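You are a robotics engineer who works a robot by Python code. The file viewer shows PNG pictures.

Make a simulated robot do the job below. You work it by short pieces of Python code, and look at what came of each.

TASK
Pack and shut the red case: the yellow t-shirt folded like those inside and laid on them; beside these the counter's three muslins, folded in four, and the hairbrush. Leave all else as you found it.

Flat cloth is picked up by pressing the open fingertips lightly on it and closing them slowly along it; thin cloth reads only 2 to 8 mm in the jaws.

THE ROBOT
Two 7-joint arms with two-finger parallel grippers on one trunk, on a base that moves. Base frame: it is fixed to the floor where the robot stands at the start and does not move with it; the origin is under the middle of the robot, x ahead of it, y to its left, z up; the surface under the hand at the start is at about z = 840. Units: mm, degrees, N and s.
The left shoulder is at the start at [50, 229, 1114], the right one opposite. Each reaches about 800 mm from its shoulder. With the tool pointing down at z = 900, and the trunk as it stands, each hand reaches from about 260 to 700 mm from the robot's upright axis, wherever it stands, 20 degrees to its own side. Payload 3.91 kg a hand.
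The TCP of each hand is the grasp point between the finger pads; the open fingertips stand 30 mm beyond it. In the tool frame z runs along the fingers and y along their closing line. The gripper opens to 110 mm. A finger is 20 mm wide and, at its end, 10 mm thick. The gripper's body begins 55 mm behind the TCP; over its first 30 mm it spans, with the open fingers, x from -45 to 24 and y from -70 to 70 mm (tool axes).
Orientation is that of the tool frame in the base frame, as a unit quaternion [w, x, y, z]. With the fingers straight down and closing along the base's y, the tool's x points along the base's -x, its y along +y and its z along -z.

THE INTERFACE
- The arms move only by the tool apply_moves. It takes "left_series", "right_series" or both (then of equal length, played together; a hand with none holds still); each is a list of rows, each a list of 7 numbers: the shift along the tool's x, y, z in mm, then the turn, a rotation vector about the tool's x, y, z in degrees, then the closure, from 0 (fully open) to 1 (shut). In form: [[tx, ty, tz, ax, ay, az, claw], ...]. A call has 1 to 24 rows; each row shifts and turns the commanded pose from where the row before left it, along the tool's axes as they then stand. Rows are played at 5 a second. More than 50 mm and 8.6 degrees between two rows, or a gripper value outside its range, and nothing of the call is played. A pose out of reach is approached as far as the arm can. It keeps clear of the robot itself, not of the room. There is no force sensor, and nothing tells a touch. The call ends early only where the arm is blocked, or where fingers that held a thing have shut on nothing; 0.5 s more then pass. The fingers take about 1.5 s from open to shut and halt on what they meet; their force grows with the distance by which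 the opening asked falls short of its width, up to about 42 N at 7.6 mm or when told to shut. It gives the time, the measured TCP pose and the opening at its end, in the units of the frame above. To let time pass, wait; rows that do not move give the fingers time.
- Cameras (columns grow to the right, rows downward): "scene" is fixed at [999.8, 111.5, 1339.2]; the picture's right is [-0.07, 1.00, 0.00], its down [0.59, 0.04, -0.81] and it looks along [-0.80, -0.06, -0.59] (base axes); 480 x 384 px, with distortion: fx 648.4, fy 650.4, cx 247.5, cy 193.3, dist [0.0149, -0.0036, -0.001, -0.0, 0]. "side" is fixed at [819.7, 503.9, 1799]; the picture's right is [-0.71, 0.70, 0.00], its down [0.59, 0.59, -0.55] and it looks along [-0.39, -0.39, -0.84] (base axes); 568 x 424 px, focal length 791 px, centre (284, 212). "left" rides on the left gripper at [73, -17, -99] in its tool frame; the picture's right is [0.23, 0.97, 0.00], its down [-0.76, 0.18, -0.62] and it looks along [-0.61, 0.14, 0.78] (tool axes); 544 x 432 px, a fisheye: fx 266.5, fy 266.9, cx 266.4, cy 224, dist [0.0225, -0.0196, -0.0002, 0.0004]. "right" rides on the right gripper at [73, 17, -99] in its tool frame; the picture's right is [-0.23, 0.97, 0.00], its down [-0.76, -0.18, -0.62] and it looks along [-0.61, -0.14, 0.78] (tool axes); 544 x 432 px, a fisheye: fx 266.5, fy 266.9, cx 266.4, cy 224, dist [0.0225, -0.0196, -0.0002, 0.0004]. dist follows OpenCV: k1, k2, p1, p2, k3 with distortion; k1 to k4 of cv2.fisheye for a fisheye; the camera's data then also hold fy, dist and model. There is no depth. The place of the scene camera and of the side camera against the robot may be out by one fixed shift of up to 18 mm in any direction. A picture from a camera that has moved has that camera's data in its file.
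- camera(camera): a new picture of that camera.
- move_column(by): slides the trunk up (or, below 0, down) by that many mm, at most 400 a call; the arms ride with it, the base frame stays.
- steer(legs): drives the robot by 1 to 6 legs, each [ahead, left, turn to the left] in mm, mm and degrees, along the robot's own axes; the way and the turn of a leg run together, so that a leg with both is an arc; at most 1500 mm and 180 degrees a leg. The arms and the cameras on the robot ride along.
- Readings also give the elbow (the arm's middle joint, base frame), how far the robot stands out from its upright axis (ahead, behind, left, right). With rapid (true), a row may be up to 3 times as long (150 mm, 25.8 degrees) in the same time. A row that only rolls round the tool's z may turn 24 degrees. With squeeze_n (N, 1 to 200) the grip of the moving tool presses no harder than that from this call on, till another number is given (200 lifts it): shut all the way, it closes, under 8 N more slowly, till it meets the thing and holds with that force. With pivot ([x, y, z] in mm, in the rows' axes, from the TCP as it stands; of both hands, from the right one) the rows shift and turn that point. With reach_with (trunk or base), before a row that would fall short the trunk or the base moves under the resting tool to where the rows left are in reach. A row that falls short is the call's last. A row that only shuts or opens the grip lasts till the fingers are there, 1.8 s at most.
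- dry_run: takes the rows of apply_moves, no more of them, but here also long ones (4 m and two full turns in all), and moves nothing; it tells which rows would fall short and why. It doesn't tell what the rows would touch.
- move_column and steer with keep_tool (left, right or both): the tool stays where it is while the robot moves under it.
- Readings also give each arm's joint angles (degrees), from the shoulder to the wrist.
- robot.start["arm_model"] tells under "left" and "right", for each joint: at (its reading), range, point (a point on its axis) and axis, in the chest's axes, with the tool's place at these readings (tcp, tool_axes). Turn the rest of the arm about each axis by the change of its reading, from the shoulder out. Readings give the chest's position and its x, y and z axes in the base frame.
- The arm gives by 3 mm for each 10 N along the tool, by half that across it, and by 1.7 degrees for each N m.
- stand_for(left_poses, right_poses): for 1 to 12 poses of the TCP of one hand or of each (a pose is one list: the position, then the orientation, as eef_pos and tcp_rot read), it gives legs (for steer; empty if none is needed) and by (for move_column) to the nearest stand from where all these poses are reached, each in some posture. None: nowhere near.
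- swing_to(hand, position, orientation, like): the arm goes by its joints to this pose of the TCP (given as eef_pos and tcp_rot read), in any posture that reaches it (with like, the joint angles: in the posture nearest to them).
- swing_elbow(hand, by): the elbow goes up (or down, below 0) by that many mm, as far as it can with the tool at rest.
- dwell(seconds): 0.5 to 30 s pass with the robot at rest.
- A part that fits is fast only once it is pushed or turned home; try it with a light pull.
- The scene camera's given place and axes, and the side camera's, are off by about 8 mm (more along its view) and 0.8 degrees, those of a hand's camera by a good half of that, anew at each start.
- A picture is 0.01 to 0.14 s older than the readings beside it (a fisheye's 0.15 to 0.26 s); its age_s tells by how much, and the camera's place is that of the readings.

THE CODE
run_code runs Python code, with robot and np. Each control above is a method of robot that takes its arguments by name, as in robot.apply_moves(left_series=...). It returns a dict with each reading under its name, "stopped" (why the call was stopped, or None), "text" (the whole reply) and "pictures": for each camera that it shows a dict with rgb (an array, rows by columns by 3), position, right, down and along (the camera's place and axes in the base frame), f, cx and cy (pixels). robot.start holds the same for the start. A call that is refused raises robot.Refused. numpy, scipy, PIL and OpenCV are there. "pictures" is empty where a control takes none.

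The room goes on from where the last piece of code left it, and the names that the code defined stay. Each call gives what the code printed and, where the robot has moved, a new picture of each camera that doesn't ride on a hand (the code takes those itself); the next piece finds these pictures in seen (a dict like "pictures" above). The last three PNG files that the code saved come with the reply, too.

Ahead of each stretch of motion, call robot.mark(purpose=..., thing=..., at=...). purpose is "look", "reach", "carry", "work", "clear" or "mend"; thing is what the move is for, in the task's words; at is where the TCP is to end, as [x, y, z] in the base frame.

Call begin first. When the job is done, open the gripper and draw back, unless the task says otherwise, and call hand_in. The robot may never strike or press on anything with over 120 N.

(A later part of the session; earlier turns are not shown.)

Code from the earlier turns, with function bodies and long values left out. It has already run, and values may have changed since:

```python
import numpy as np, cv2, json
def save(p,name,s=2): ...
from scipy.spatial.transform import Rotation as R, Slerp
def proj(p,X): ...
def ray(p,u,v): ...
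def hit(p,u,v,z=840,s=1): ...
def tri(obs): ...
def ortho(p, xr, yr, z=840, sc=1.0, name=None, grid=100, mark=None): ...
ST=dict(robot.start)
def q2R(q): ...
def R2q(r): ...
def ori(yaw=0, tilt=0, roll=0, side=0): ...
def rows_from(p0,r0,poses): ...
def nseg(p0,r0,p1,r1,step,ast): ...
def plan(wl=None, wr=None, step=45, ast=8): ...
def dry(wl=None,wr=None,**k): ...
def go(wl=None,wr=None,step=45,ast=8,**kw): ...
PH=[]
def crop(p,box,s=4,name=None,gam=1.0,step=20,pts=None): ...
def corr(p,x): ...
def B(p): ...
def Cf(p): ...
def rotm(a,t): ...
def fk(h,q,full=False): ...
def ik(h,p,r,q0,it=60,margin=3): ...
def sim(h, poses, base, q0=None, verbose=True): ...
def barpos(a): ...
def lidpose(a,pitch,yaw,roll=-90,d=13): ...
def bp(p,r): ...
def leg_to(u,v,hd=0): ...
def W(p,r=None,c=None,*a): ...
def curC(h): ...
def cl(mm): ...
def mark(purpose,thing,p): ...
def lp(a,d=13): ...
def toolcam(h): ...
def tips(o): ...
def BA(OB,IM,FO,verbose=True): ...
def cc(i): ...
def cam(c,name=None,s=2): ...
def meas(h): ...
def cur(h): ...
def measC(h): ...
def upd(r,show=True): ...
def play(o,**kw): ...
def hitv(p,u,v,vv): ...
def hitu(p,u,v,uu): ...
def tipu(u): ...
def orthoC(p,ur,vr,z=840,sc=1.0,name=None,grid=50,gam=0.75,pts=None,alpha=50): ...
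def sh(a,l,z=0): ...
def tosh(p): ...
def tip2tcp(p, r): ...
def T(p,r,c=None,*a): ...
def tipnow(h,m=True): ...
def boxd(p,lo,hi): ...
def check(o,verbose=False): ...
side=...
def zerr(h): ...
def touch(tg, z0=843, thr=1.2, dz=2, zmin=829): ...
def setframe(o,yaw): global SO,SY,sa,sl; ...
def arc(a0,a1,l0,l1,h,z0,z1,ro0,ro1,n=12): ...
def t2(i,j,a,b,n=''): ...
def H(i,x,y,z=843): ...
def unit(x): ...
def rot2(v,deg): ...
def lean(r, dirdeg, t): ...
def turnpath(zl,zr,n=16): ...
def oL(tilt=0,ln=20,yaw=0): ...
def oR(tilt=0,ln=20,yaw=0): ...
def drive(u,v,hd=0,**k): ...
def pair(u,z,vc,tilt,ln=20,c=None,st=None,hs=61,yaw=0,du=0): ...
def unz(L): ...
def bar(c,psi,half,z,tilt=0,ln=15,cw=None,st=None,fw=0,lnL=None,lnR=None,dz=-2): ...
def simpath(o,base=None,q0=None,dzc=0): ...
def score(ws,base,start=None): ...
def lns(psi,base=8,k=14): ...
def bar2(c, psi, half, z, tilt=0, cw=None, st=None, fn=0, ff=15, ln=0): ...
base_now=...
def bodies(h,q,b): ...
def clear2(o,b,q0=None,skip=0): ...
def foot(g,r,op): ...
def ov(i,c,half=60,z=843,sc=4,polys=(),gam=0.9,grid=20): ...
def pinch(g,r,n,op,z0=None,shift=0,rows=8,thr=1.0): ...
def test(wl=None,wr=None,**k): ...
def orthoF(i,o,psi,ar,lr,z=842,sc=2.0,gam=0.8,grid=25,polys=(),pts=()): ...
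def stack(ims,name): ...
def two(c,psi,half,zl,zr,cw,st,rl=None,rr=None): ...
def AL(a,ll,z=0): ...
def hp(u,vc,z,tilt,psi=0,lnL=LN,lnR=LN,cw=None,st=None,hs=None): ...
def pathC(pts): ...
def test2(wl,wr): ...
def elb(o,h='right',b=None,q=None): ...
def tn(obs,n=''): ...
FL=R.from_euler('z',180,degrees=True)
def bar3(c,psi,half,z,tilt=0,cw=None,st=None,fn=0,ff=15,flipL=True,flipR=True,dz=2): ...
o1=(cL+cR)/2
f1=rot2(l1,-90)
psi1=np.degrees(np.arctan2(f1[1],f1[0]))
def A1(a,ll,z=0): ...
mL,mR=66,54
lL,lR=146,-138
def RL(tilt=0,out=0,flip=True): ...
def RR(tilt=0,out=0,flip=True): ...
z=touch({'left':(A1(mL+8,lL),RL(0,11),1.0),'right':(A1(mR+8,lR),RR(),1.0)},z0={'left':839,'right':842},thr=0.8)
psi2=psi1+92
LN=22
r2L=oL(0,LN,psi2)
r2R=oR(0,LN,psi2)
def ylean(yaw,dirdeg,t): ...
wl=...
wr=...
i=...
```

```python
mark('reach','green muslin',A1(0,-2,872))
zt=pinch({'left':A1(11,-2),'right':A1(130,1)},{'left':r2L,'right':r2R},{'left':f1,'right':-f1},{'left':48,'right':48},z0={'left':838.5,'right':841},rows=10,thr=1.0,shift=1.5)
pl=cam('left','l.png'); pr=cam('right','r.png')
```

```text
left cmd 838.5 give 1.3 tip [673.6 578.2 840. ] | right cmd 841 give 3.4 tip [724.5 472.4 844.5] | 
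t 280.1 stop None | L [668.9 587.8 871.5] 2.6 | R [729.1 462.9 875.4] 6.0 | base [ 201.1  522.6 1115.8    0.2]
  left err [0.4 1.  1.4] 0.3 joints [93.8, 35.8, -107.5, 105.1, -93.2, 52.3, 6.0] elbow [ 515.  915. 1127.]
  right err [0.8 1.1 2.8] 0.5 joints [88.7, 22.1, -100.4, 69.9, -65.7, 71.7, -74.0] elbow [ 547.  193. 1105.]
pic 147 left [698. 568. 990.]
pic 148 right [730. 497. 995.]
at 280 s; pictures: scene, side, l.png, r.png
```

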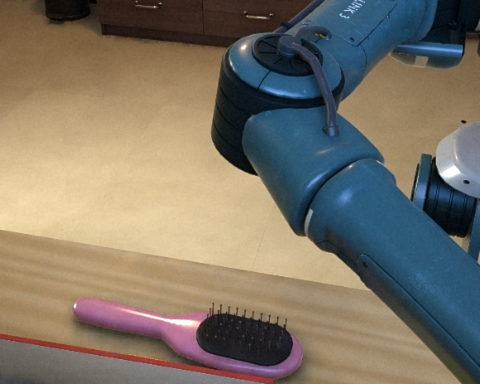

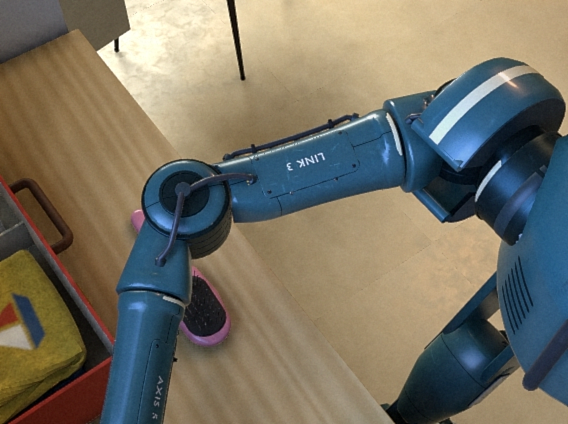

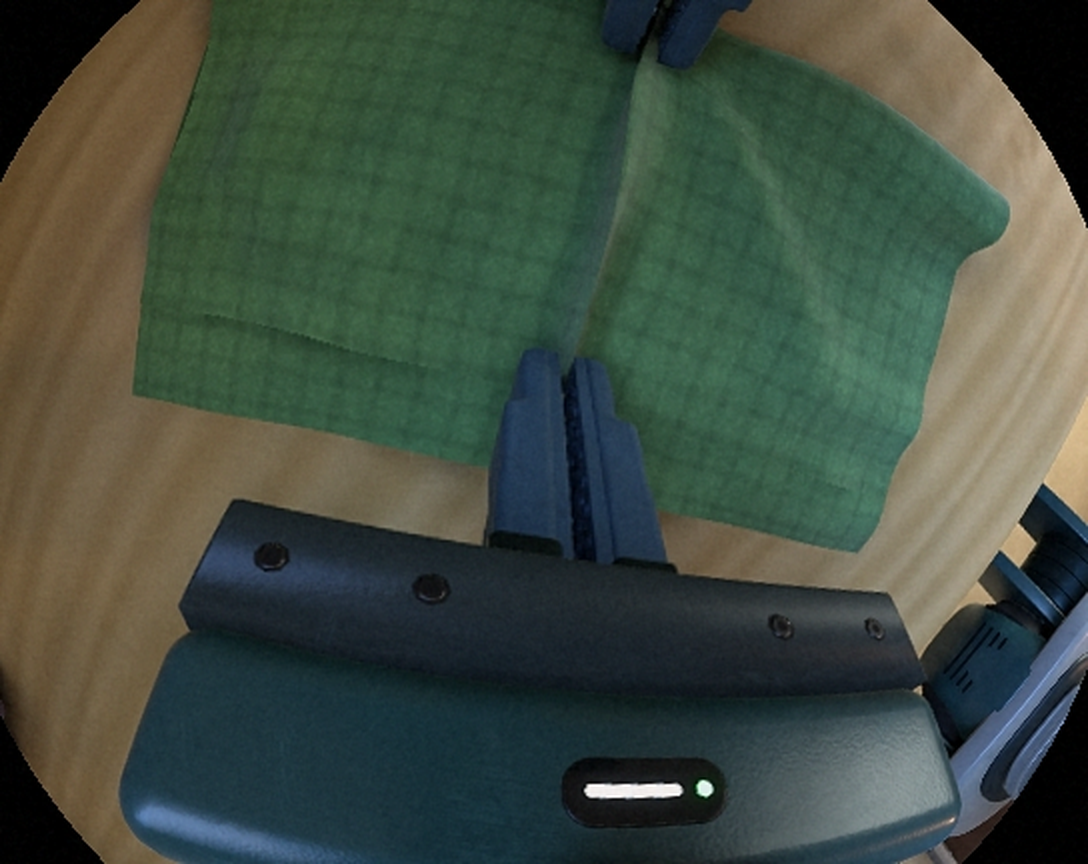

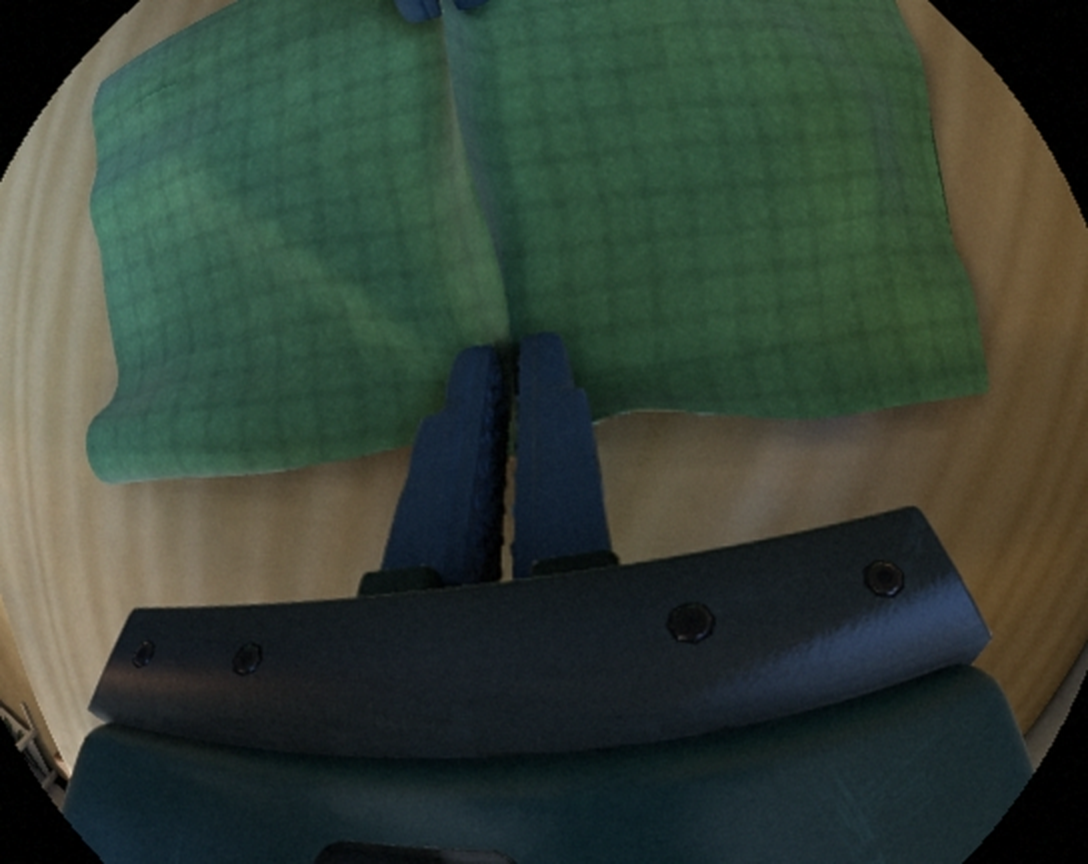

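```python
a_,b_=tipnow('left',False),tipnow('right',False); c_now=(a_+b_)/2; HS=np.linalg.norm((a_-b_)[:2])/2; print(c_now,HS)
b0=base_now(); BC=(280,187,1115,-15)
def relpos(p,bt,bn): return np.array([bn[0],bn[1],0])+rot2(np.array([p[0]-bt[0],p[1]-bt[1],0]),bn[3]-bt[3])
cs=relpos((625,-128),BC,b0); print(cs)
lift=[hp(c_now[0],c_now[1],880,0,psi2,22,22,st=20),hp(c_now[0]-4,c_now[1]-4,1000,0,psi2,22,22,st=30),hp(660,420,1100,-8,20,27,17,st=40),hp(cs[0],cs[1],1122,-15,15,31,13,st=40)]
wl,wr=unz(lift)
VC=-142
w2=[hp(635,-131,1075,-18,0,31,13,st=25),hp(720,-140,1025,-10,0,28,15,st=25),hp(790,VC,942,0,1,24,18,st=25),hp(838,VC,878,7,1.5,22,18,st=20)]
r=simpath(plan(wl,wr)); q1={h:r[h][3] for h in r}
print(clear2(pathC([hp(625,-128,1122,-15,0,31,13)]+w2),BC,q1))
mark('work','green muslin',Cf(wl[-1][0]))
if test(wl,wr):
    go(wl,wr)
    pl=cam('left','l.png'); pr=cam('right','r.png')
```

```text
[698.39129654 524.35062283 839.75      ] 58.01939330947884
[616.58959758 309.03487633   0.        ]
{'left': {'ik': np.float64(0.3), 'front': 55, 'back': 59, 'div': 30, 'lid': 75, 'm': [57, 15, 44, 42, 87, 44, 146]}, 'right': {'ik': np.float64(0.3), 'front': 64, 'rightw': 26, 'back': 53, 'lid': 69, 'room': 43, 'm': [37, 47, 28, 35, 112, 3, 71]}, 'apart': 28}
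left ik 0.3 case 300 (row 15) lid 320 wall/counter 78 q [113.   6. -83.  79. -56.  71.   5.]
right ik 0.2 case 99 (row 0) lid 192 wall/counter 81 q [ 132.   44. -116.   77.  -45.  112.  -69.]
hands apart 38 (row 8)
16 rows: every row is in reach
t 283.8 stop None | L [ 602.6  381.7 1154.8] 2.5 | R [ 640.   248.5 1157.3] 1.8 | base [ 201.1  522.6 1115.7    0.2]
  left err [-1.4 -0.1  0.4] 0.1 joints [112.9, 7.0, -82.9, 80.7, -56.5, 70.8, 6.0] elbow [ 537.  768. 1239.]
  right err [-0.7  0.1 -0.7] 0.6 joints [130.0, 44.2, -112.5, 77.0, -46.0, 112.8, -68.0] elbow [ 437.   89. 1261.]
pic 149 left [ 653.  383. 1268.]
pic 150 right [ 672.  307. 1262.]
at 286 s; pictures: scene, side, l.png, r.png
```

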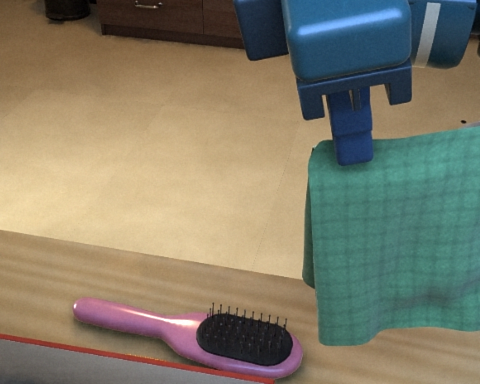

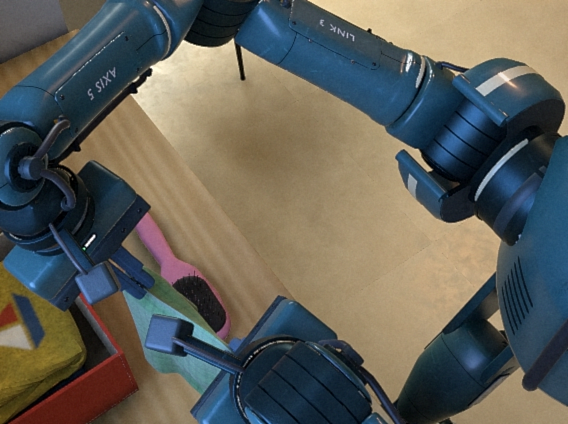

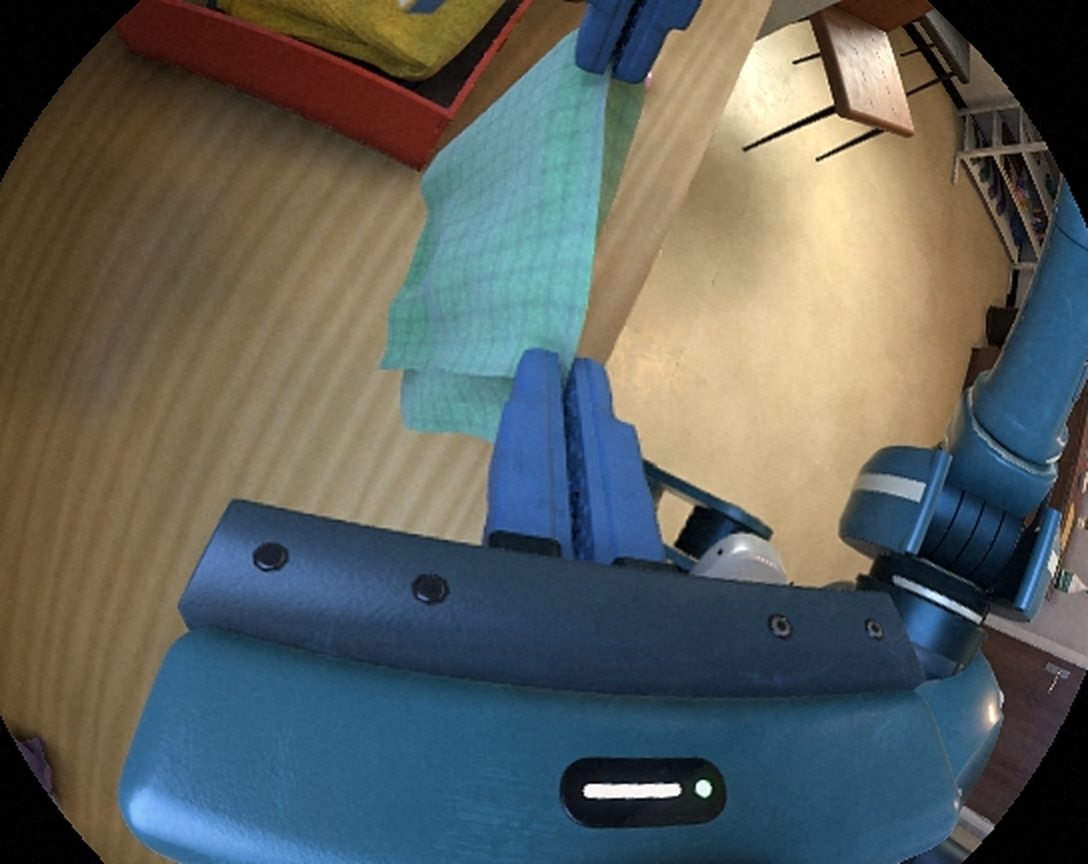

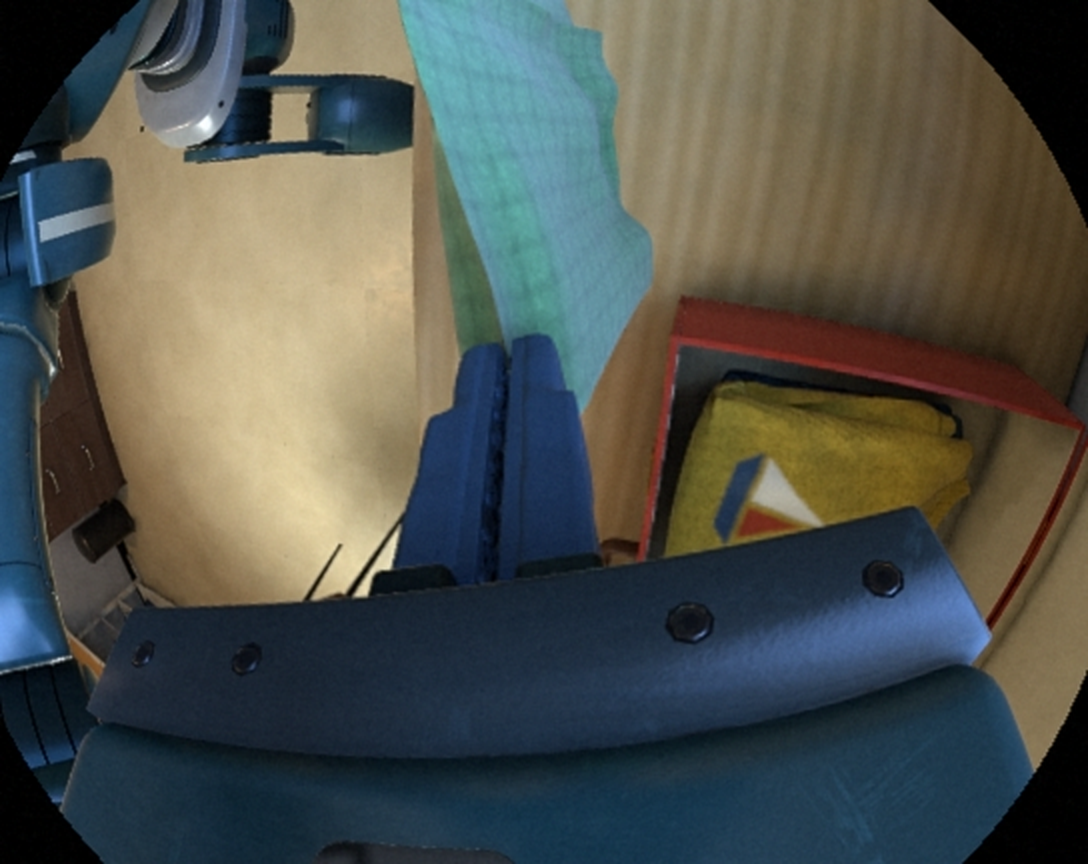

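```python
mark('carry','green muslin',Cf(w2[-1][0][0]))
drive(280,187,-15)
c=clear2(plan(*unz(w2)),base_now()); print(c, tipnow('left'),tipnow('right'))
if c['right'].get('room',99)>=22 and test2(*unz(w2)):
    go(*unz(w2))
    pl=cam('left','l.png'); pr=cam('right','r.png'); i=len(PH)-2
    side([orthoC(cc(k),(660,980),(-320,-20),z=860,sc=1.7,gam=0.55) for k in (i,i+1)],'a.png')
```

```text
t 289.7 stop None | L [ 629.6  -54.3 1154.5] 2.5 | R [ 630.1 -192.9 1157.2] 1.8 | base [ 278.7  183.6 1115.8  -15.3]
{'left': {'ik': np.float64(0.0), 'front': 55, 'back': 59, 'div': 30, 'lid': 75, 'm': [59, 17, 44, 43, 86, 44, 147]}, 'right': {'ik': np.float64(0.0), 'front': 65, 'rightw': 26, 'back': 53, 'lid': 69, 'room': 39, 'm': [42, 46, 32, 34, 110, 3, 72]}, 'apart': 28} [ 622.94496166  -69.82346396 1122.11517669] [ 622.55573412 -185.92453657 1124.18215725]
{'left': {'ik': np.float64(0.0), 'front': 55, 'back': 59, 'div': 30, 'lid': 75, 'm': [59, 17, 44, 43, 86, 44, 147]}, 'right': {'ik': np.float64(0.0), 'front': 65, 'rightw': 26, 'back': 53, 'lid': 69, 'room': 39, 'm': [42, 46, 32, 34, 110, 3, 72]}, 'apart': 28}
15 rows: every row is in reach
t 293.6 stop None | L [832.2 -72.8 909.9] 2.5 | R [ 835.6 -209.9  913.3] 1.8 | base [ 278.8  183.3 1115.4  -15.3]
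  left err [-0.6  0.1 -0.6] 0.3 joints [91.4, -6.0, -101.1, 45.4, -78.5, 60.3, -24.5] elbow [ 670.  262. 1119.]
  right err [-0.7 -0.5 -0.3] 0.2 joints [93.2, 23.9, -107.6, 36.9, -56.1, 78.1, -99.8] elbow [ 519. -231. 1126.]
pic 151 left [ 836. -104. 1030.]
pic 152 right [ 837. -170. 1031.]
at 294 s; pictures: scene, side, l.png, r.png, a.png
```

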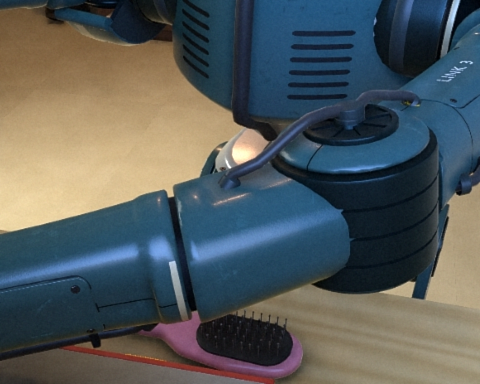

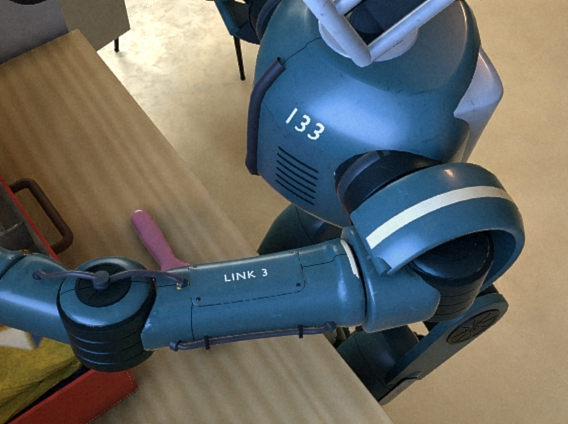

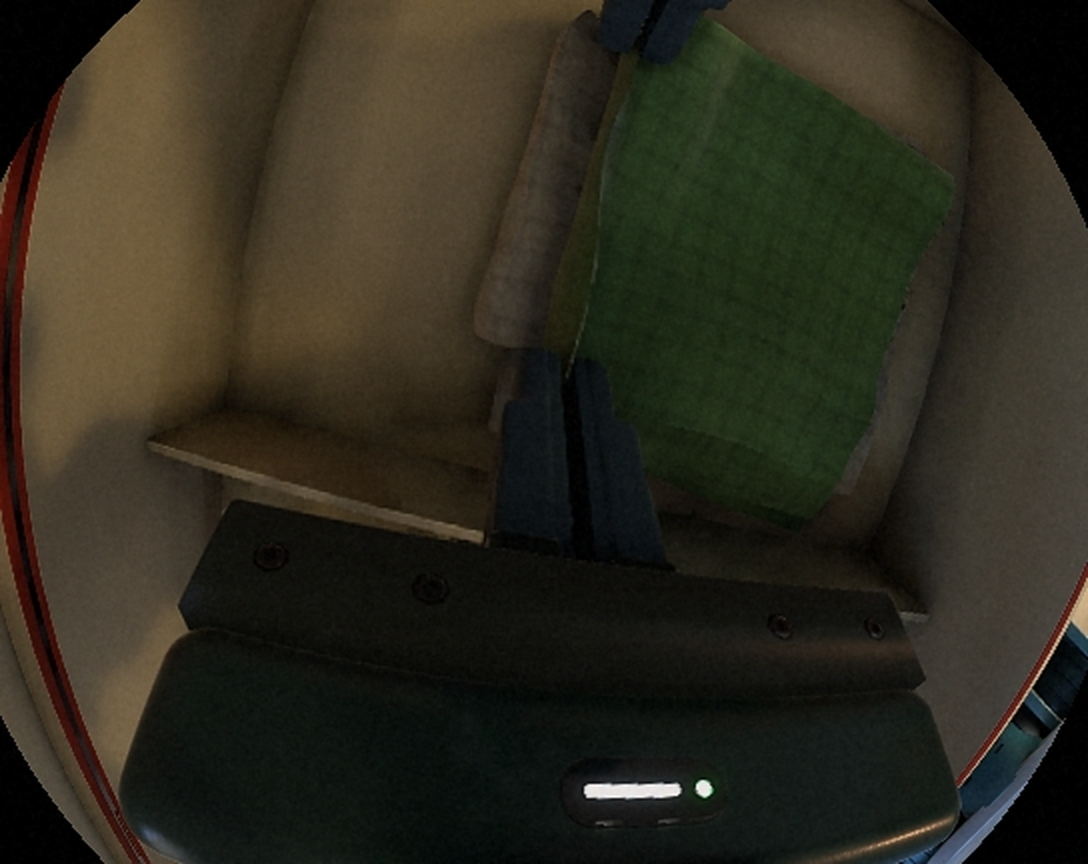

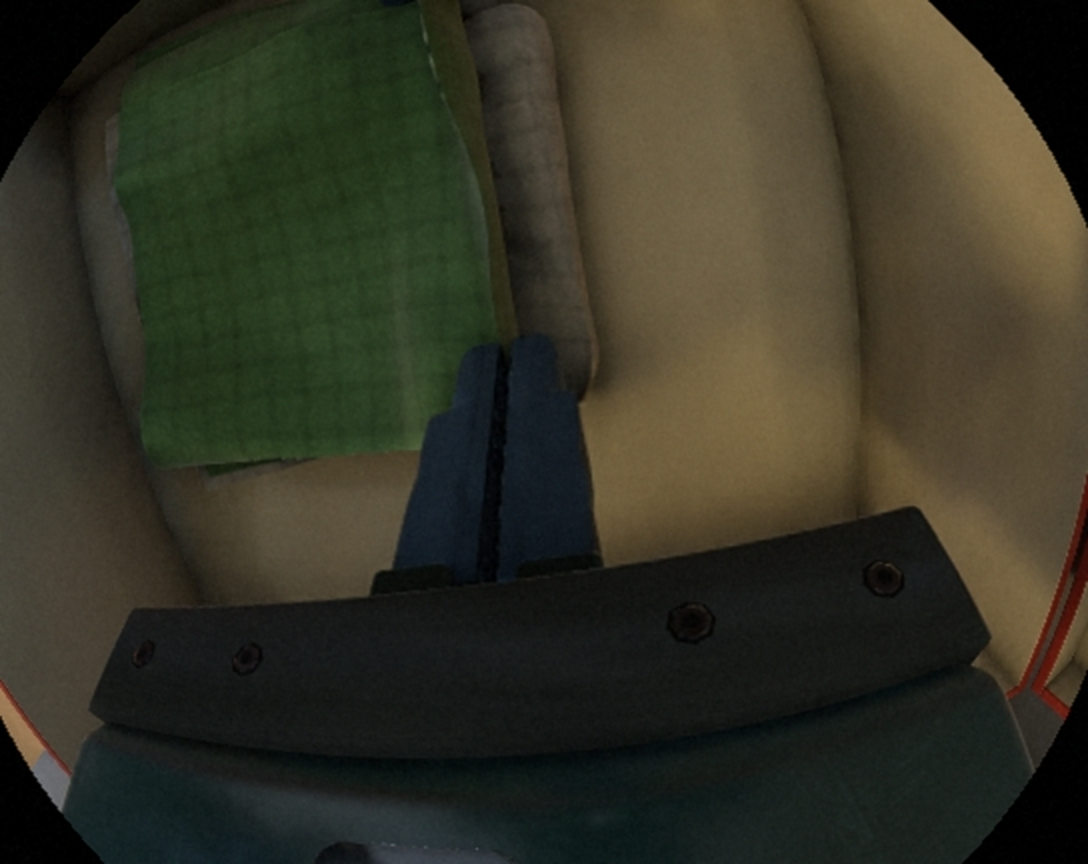

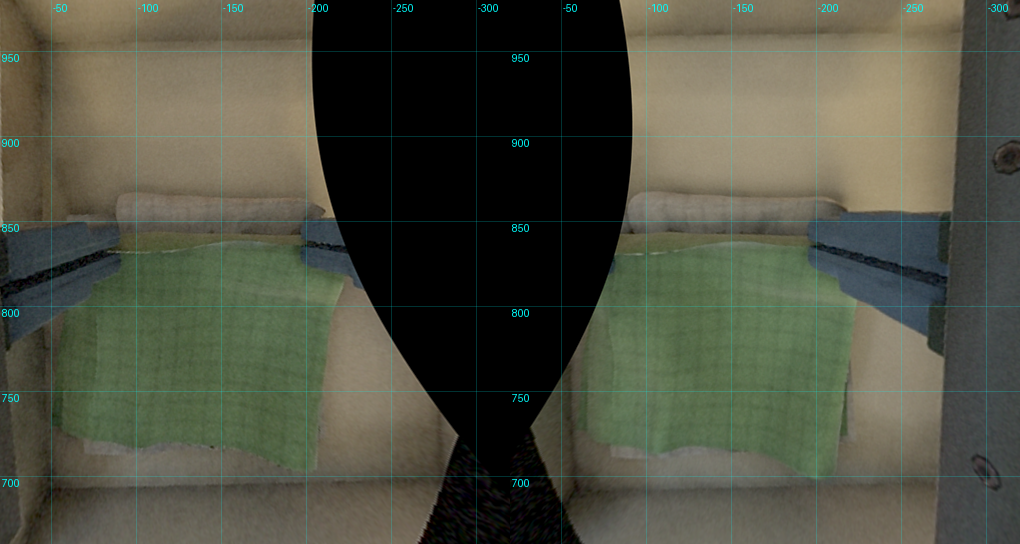

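```python
w3=[hp(842,VC,875,7,1.5,22,18,cw=cl(22),st=-3),hp(869,VC,876,10,1.5,22,18,st=10),hp(866,VC,902,11,1.5,23,19,st=30),hp(800,VC+12,1015,10,1.5,25,20,cw=cl(36))]
mark('clear','green muslin',Cf(w3[-1][0][0]))
if test2(*unz(w3)):
    go(*unz(w3))
    pl=cam('left','l.png'); pr=cam('right','r.png'); i=len(PH)-2
    side([orthoC(cc(k),(660,980),(-320,-20),z=860,sc=1.7,gam=0.55) for k in (i,i+1)],'a.png')
```

```text
{'left': {'ik': np.float64(0.3), 'front': 73, 'back': 32, 'div': 25, 'lid': 48, 'm': [63, 13, 45, 33, 85, 49, 140]}, 'right': {'ik': np.float64(0.2), 'front': 79, 'rightw': 24, 'back': 27, 'lid': 42, 'room': 53, 'm': [60, 35, 39, 12, 107, 31, 62]}, 'apart': 28}
10 rows: every row is in reach
t 296.1 stop None | L [ 793.   -58.9 1047.5] 36.1 | R [ 796.3 -199.1 1051.3] 35.9 | base [ 278.8  183.4 1115.8  -15.3]
  left err [-0.4  0.5 -0.2] 0.4 joints [107.5, 2.4, -98.2, 64.8, -75.7, 64.6, -12.8] elbow [ 672.  307. 1206.]
  right err [-0.6 -0.7  0.4] 0.5 joints [110.2, 34.9, -108.0, 57.4, -53.6, 82.5, -88.7] elbow [ 466. -272. 1201.]
pic 153 left [ 790.  -84. 1169.]
pic 154 right [ 791. -164. 1170.]
at 296 s; pictures: scene, side, l.png, r.png, a.png
```

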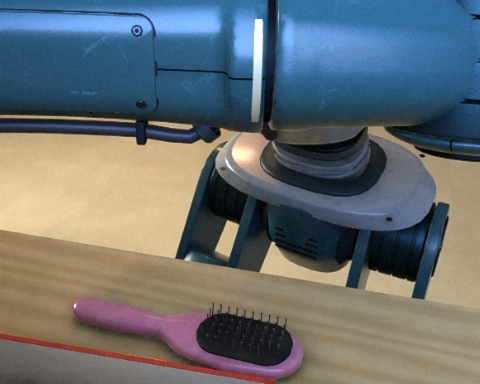

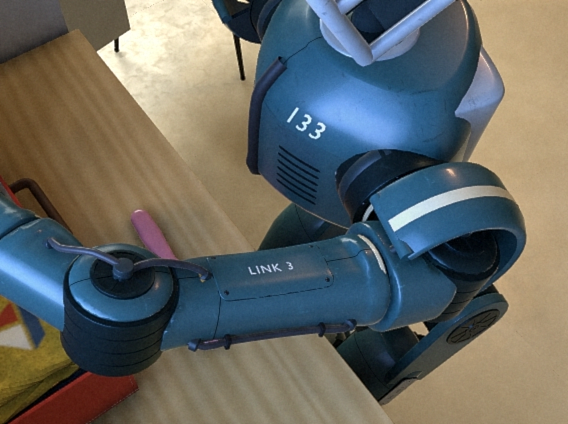

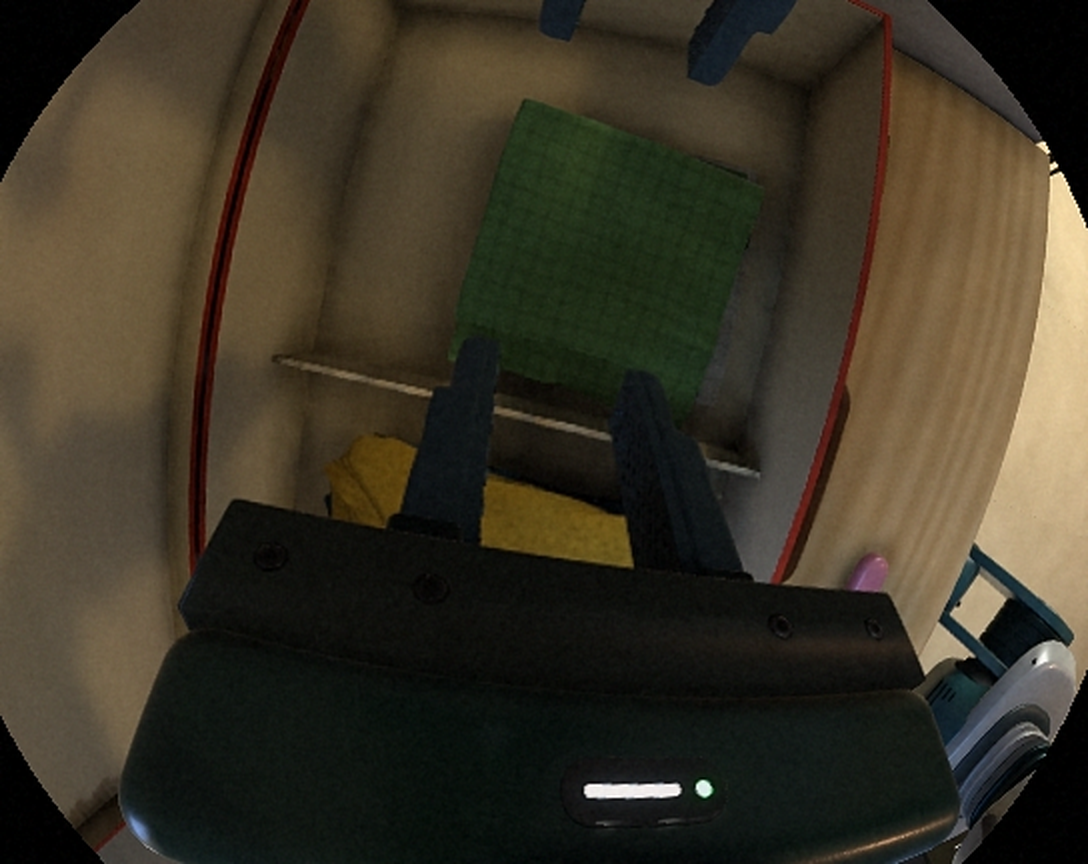

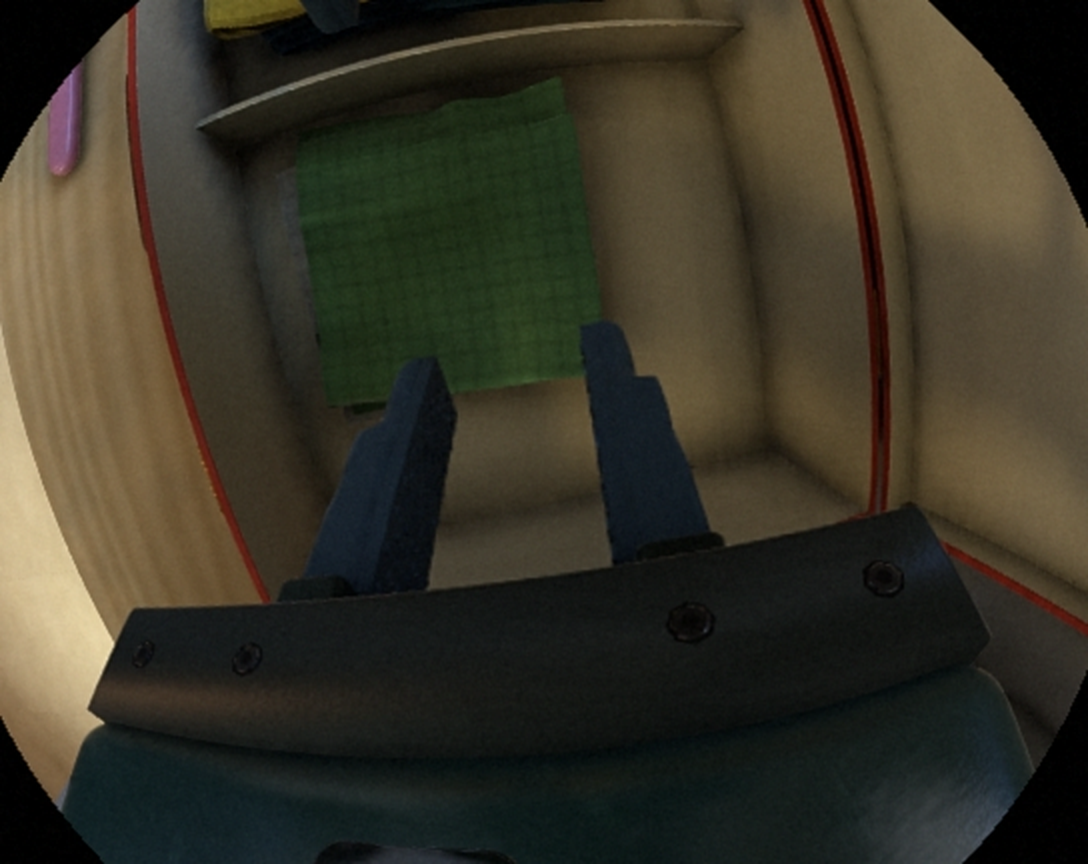

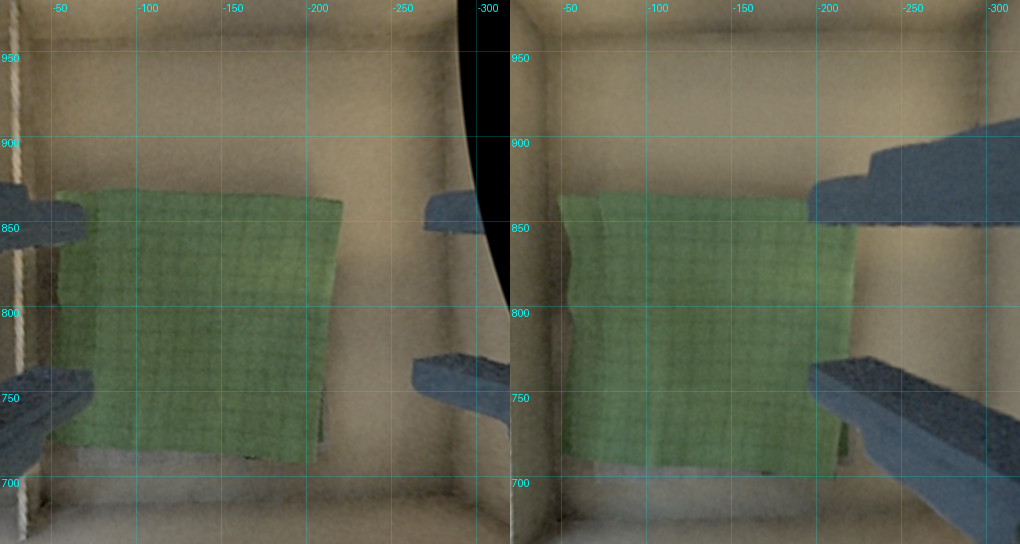

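```python
mark('reach','purple muslin',(850,940,1010))
drive(262,523,0)
wl=[T([820,720,1015],ori(60,0,0,0),cl(38)),T([862,945,975],lean(ori(25),0,8),cl(42))]
wr=[T([740,400,1010],oR(5,20),cl(38)),T([660,470,1000],oR(0,20),cl(42))]
if test(wl,wr):
    go(wl,wr); print(ST['stands out'])
    pl=cam('left','l.png'); i=len(PH)-1
    orthoC(cc(i),(790,1010),(860,1120),z=860,sc=4,gam=0.55,name='a.png',grid=20)
```

```text
t 299.8 stop None | L [ 823.   420.5 1047.5] 36.1 | R [ 862.3  286.1 1050.8] 35.9 | base [ 268.5  517.4 1115.6   -0.3]
left ik 0.0 case 259 (row 0) lid 219 wall/counter 123 q [ 105.   49. -102.   57.  -83.   87. -147.]
right ik 0.0 case 118 (row 0) lid 45 wall/counter 228 q [ 124.   35. -112.  113.  -57.   61.  -23.]
hands apart 57 (row 0)
13 rows: every row is in reach
t 302.9 stop None | L [ 857.6  945.3 1006.2] 42.1 | R [ 659.8  459.7 1032. ] 41.9 | base [ 268.3  517.5 1115.2   -0.3]
  left err [-0.2  0.3 -0.4] 0.2 joints [104.8, 48.0, -102.3, 56.5, -82.3, 86.4, -146.8] elbow [ 531.  968. 1168.]
  right err [-0.2 -0.1  0.4] 0.3 joints [124.1, 35.8, -112.1, 112.1, -56.8, 61.3, -24.4] elbow [ 532.  126. 1256.]
[630.0, 300.0, 510.0, 460.0]
pic 155 left [ 786.  899. 1095.]
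at 303 s; pictures: scene, side, l.png, a.png
```

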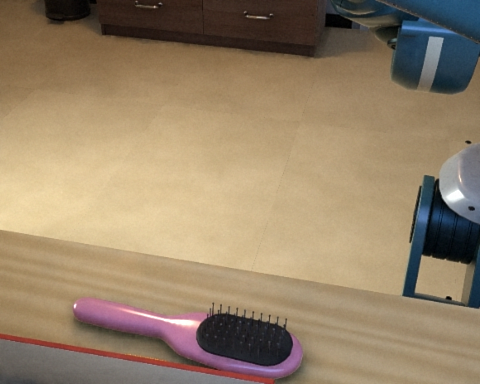

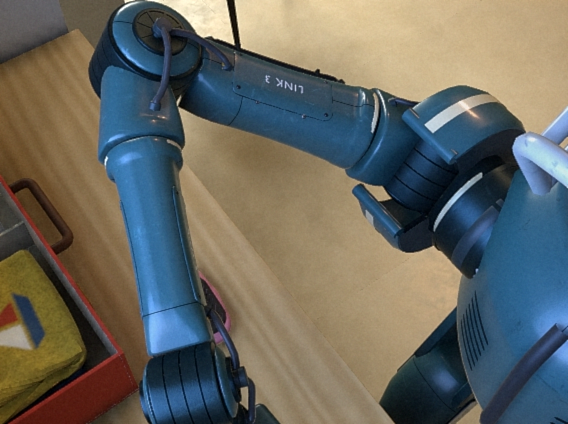

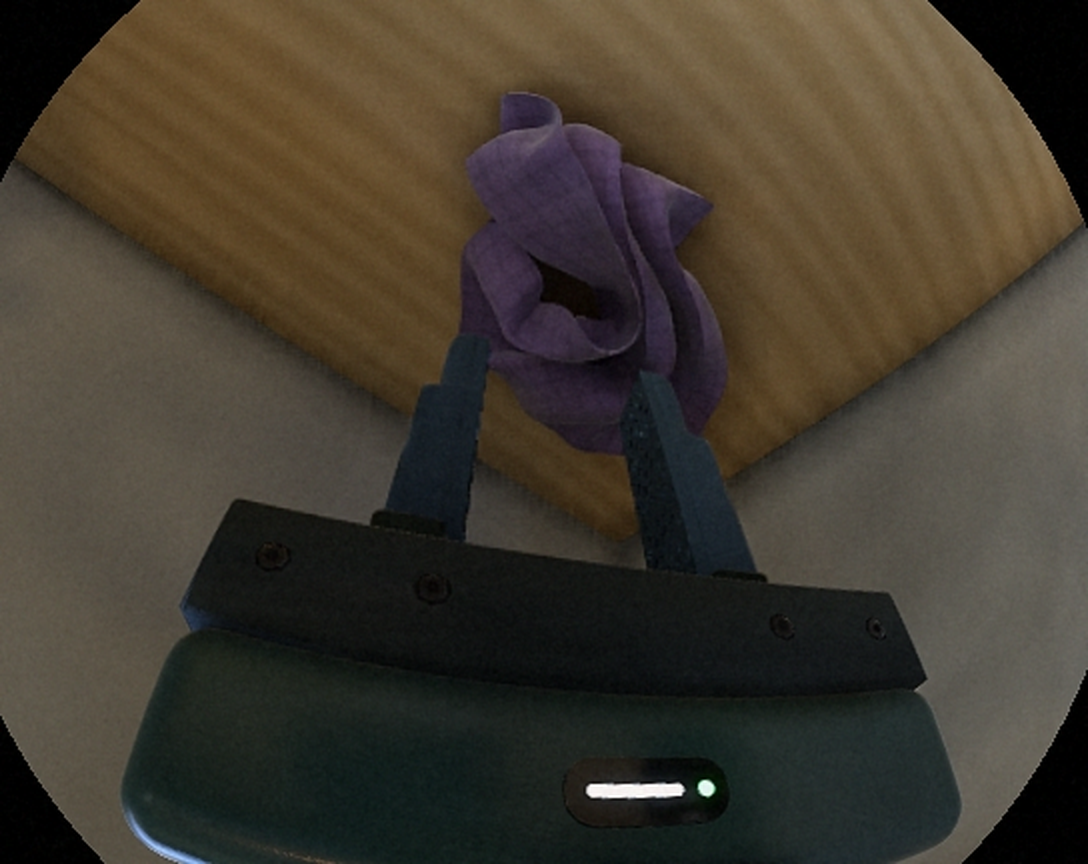

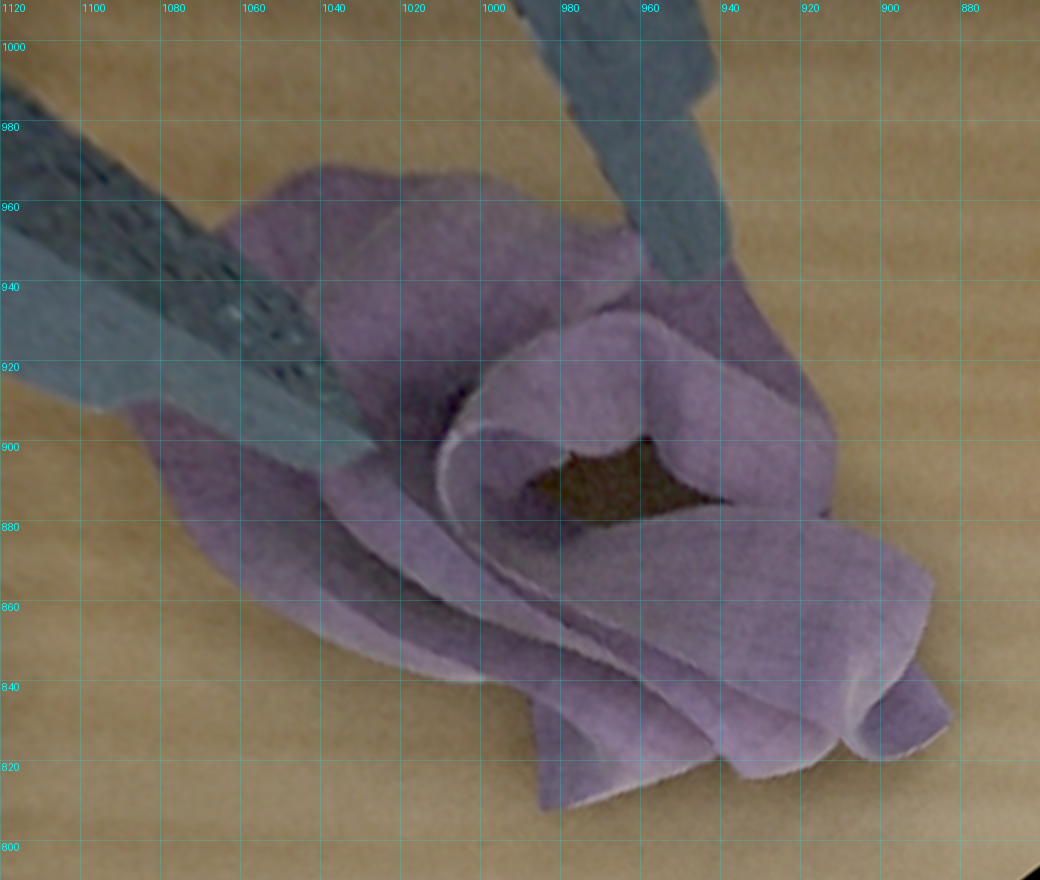

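```python
P1=tn([(155,356.5,102),(124,92.5,136),(100,381.5,172),(125,50,204)],'P1')
ims=[]
for k in (155,124,125,129,137,104,110,149,145):
    q=proj(cc(k),B([825,935,865])[None])[0]; print(k,q.round(),Cf(PH[k]['position']).round())
side([crop(cc(155),(225,35,370,150),6,gam=0.55)],'a.png')
side([crop(cc(129),(405,0,510,90),6,gam=0.55),crop(cc(125),(0,95,70,230),5,gam=0.55)],'b.png')
side([crop(cc(137),(115,0,200,45),6,gam=0.55),crop(cc(104),(0,0,1,1),1)],'c.png')
```

```text
P1 [810.8 989.6 844.5] [2.5 3.  5.6 1.3]
155 [303.  81.] [ 786.  899. 1095.]
124 [ 63. 101.] [ 600.  901. 1109.]
125 [ 11. 171.] [ 581.  869. 1023.]
129 [447.  13.] [ 716.  975. 1004.]
137 [148.  17.] [ 744.  746. 1305.]
104 [411. 354.] [734. 615. 974.]
110 [-13. 324.] [ 688.  592. 1026.]
149 [ 23. 393.] [ 653.  383. 1268.]
145 [  9. 357.] [ 703.  565. 1024.]
at 303 s; pictures: a.png, b.png, c.png
```

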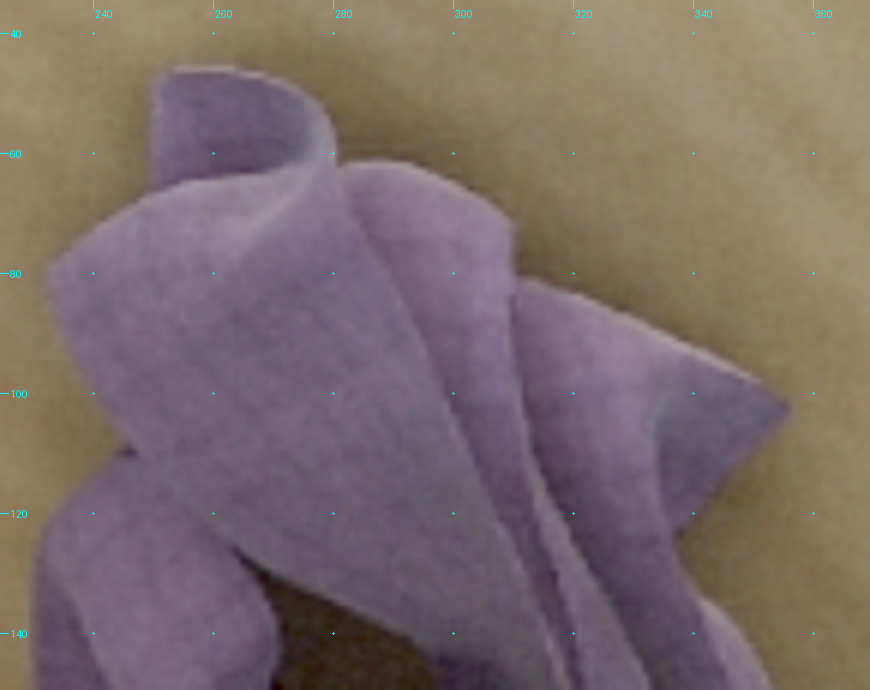

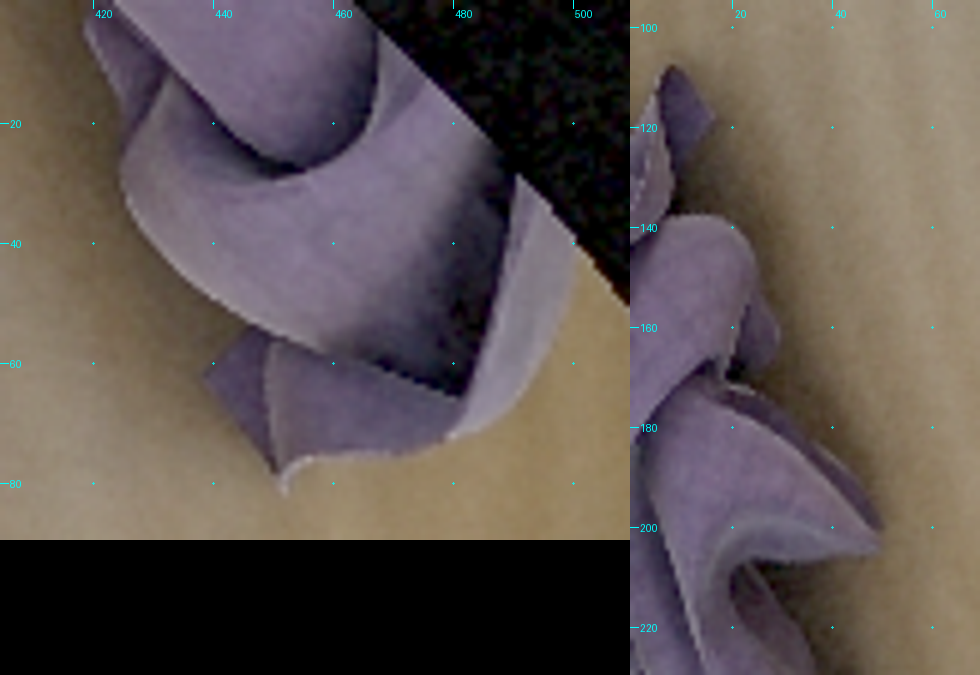

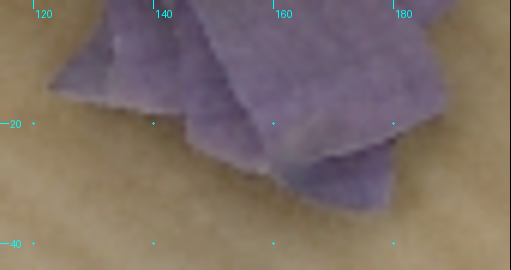

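```python
Q=tn([(155,250.5,46.5),(129,451,81),(124,66,52),(125,8,107.5),(137,178.5,34)],'curl tip')
tn([(129,438.5,62),(124,72,61),(125,16,118)],'low point')
tn([(155,279,60),(129,479,72),(124,62,73),(137,160,29)],'curl bend')
tn([(155,232.5,79),(129,490,28),(124,41,64),(137,188.5,17)],'far bend')
for z in (845,860,875): print(z,[H(155,2*x,2*y,z).round() for x,y in ((250.5,46.5),(265,46),(277,53),(250,65))])
crop(cc(124),(30,42,90,102),10,'a.png',gam=0.55,step=10)
crop(cc(100),(320,130,370,170),14,'b.png',gam=0.5,step=10)
```

```text
curl tip [832.5 878.4 841.6] [2.6 4.2 2.3 1.5 2. ]
low point [825.1 892.2 838.7] [0.5 1.2 0.9]
curl bend [819.  902.4 878.9] [4.7 8.3 8.1 4.3]
far bend [875.4 891.4 840.8] [ 6.9 18.   6.8  6.8]
845 [array([833., 880., 845.]), array([825., 890., 845.]), array([823., 903., 845.]), array([848., 891., 845.])]
860 [array([830., 881., 860.]), array([822., 890., 860.]), array([821., 902., 860.]), array([844., 891., 860.])]
875 [array([827., 882., 875.]), array([820., 890., 875.]), array([819., 901., 875.]), array([840., 891., 875.])]
at 303 s; pictures: a.png, b.png
```

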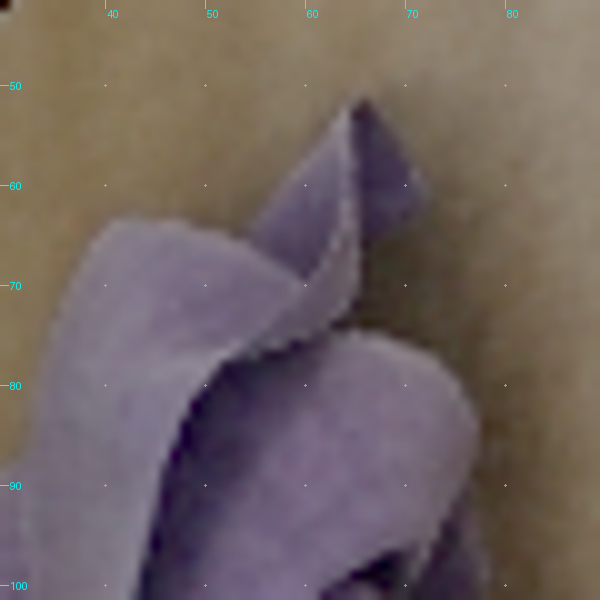

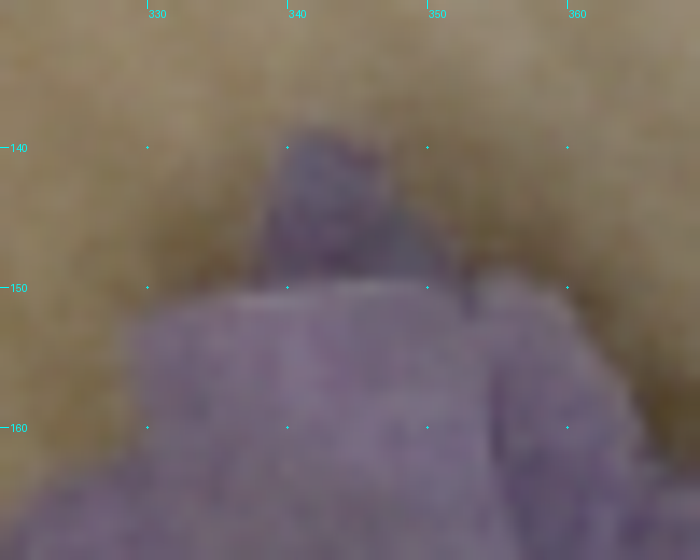

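```python
rP=ori(95,22)
wl=[T([840,880,930],ori(65,14),cl(34)),T([830,862,868],rP,cl(32))]
mark('reach','purple muslin',(830,876,873))
if test(wl,None):
    go(wl,None); pl=cam('left','l.png'); i=len(PH)-1
    ov(i,(832,890),60,sc=7,polys=foot((830,887),ori(95),32),gam=0.55,z=848).save('a.png')
```

```text
left ik 0.0 case 498 (row 9) lid 507 wall/counter 102 q [  99.   37. -113.   71.  -95.   89.  -51.]
hands apart 265 (row 9)
10 rows: every row is in reach
t 305.2 stop None | L [830.7 850.6 899.8] 34.1 | R [ 659.9  459.4 1031.3] 41.9 | base [ 268.4  517.6 1115.2   -0.3]
  left err [-0.3 -0.2  0.2] 0.2 joints [97.4, 35.7, -111.1, 69.5, -95.8, 90.2, -51.1] elbow [ 577.  916. 1142.]
pic 156 left [858. 747. 964.]
at 305 s; pictures: scene, side, l.png, a.png
```

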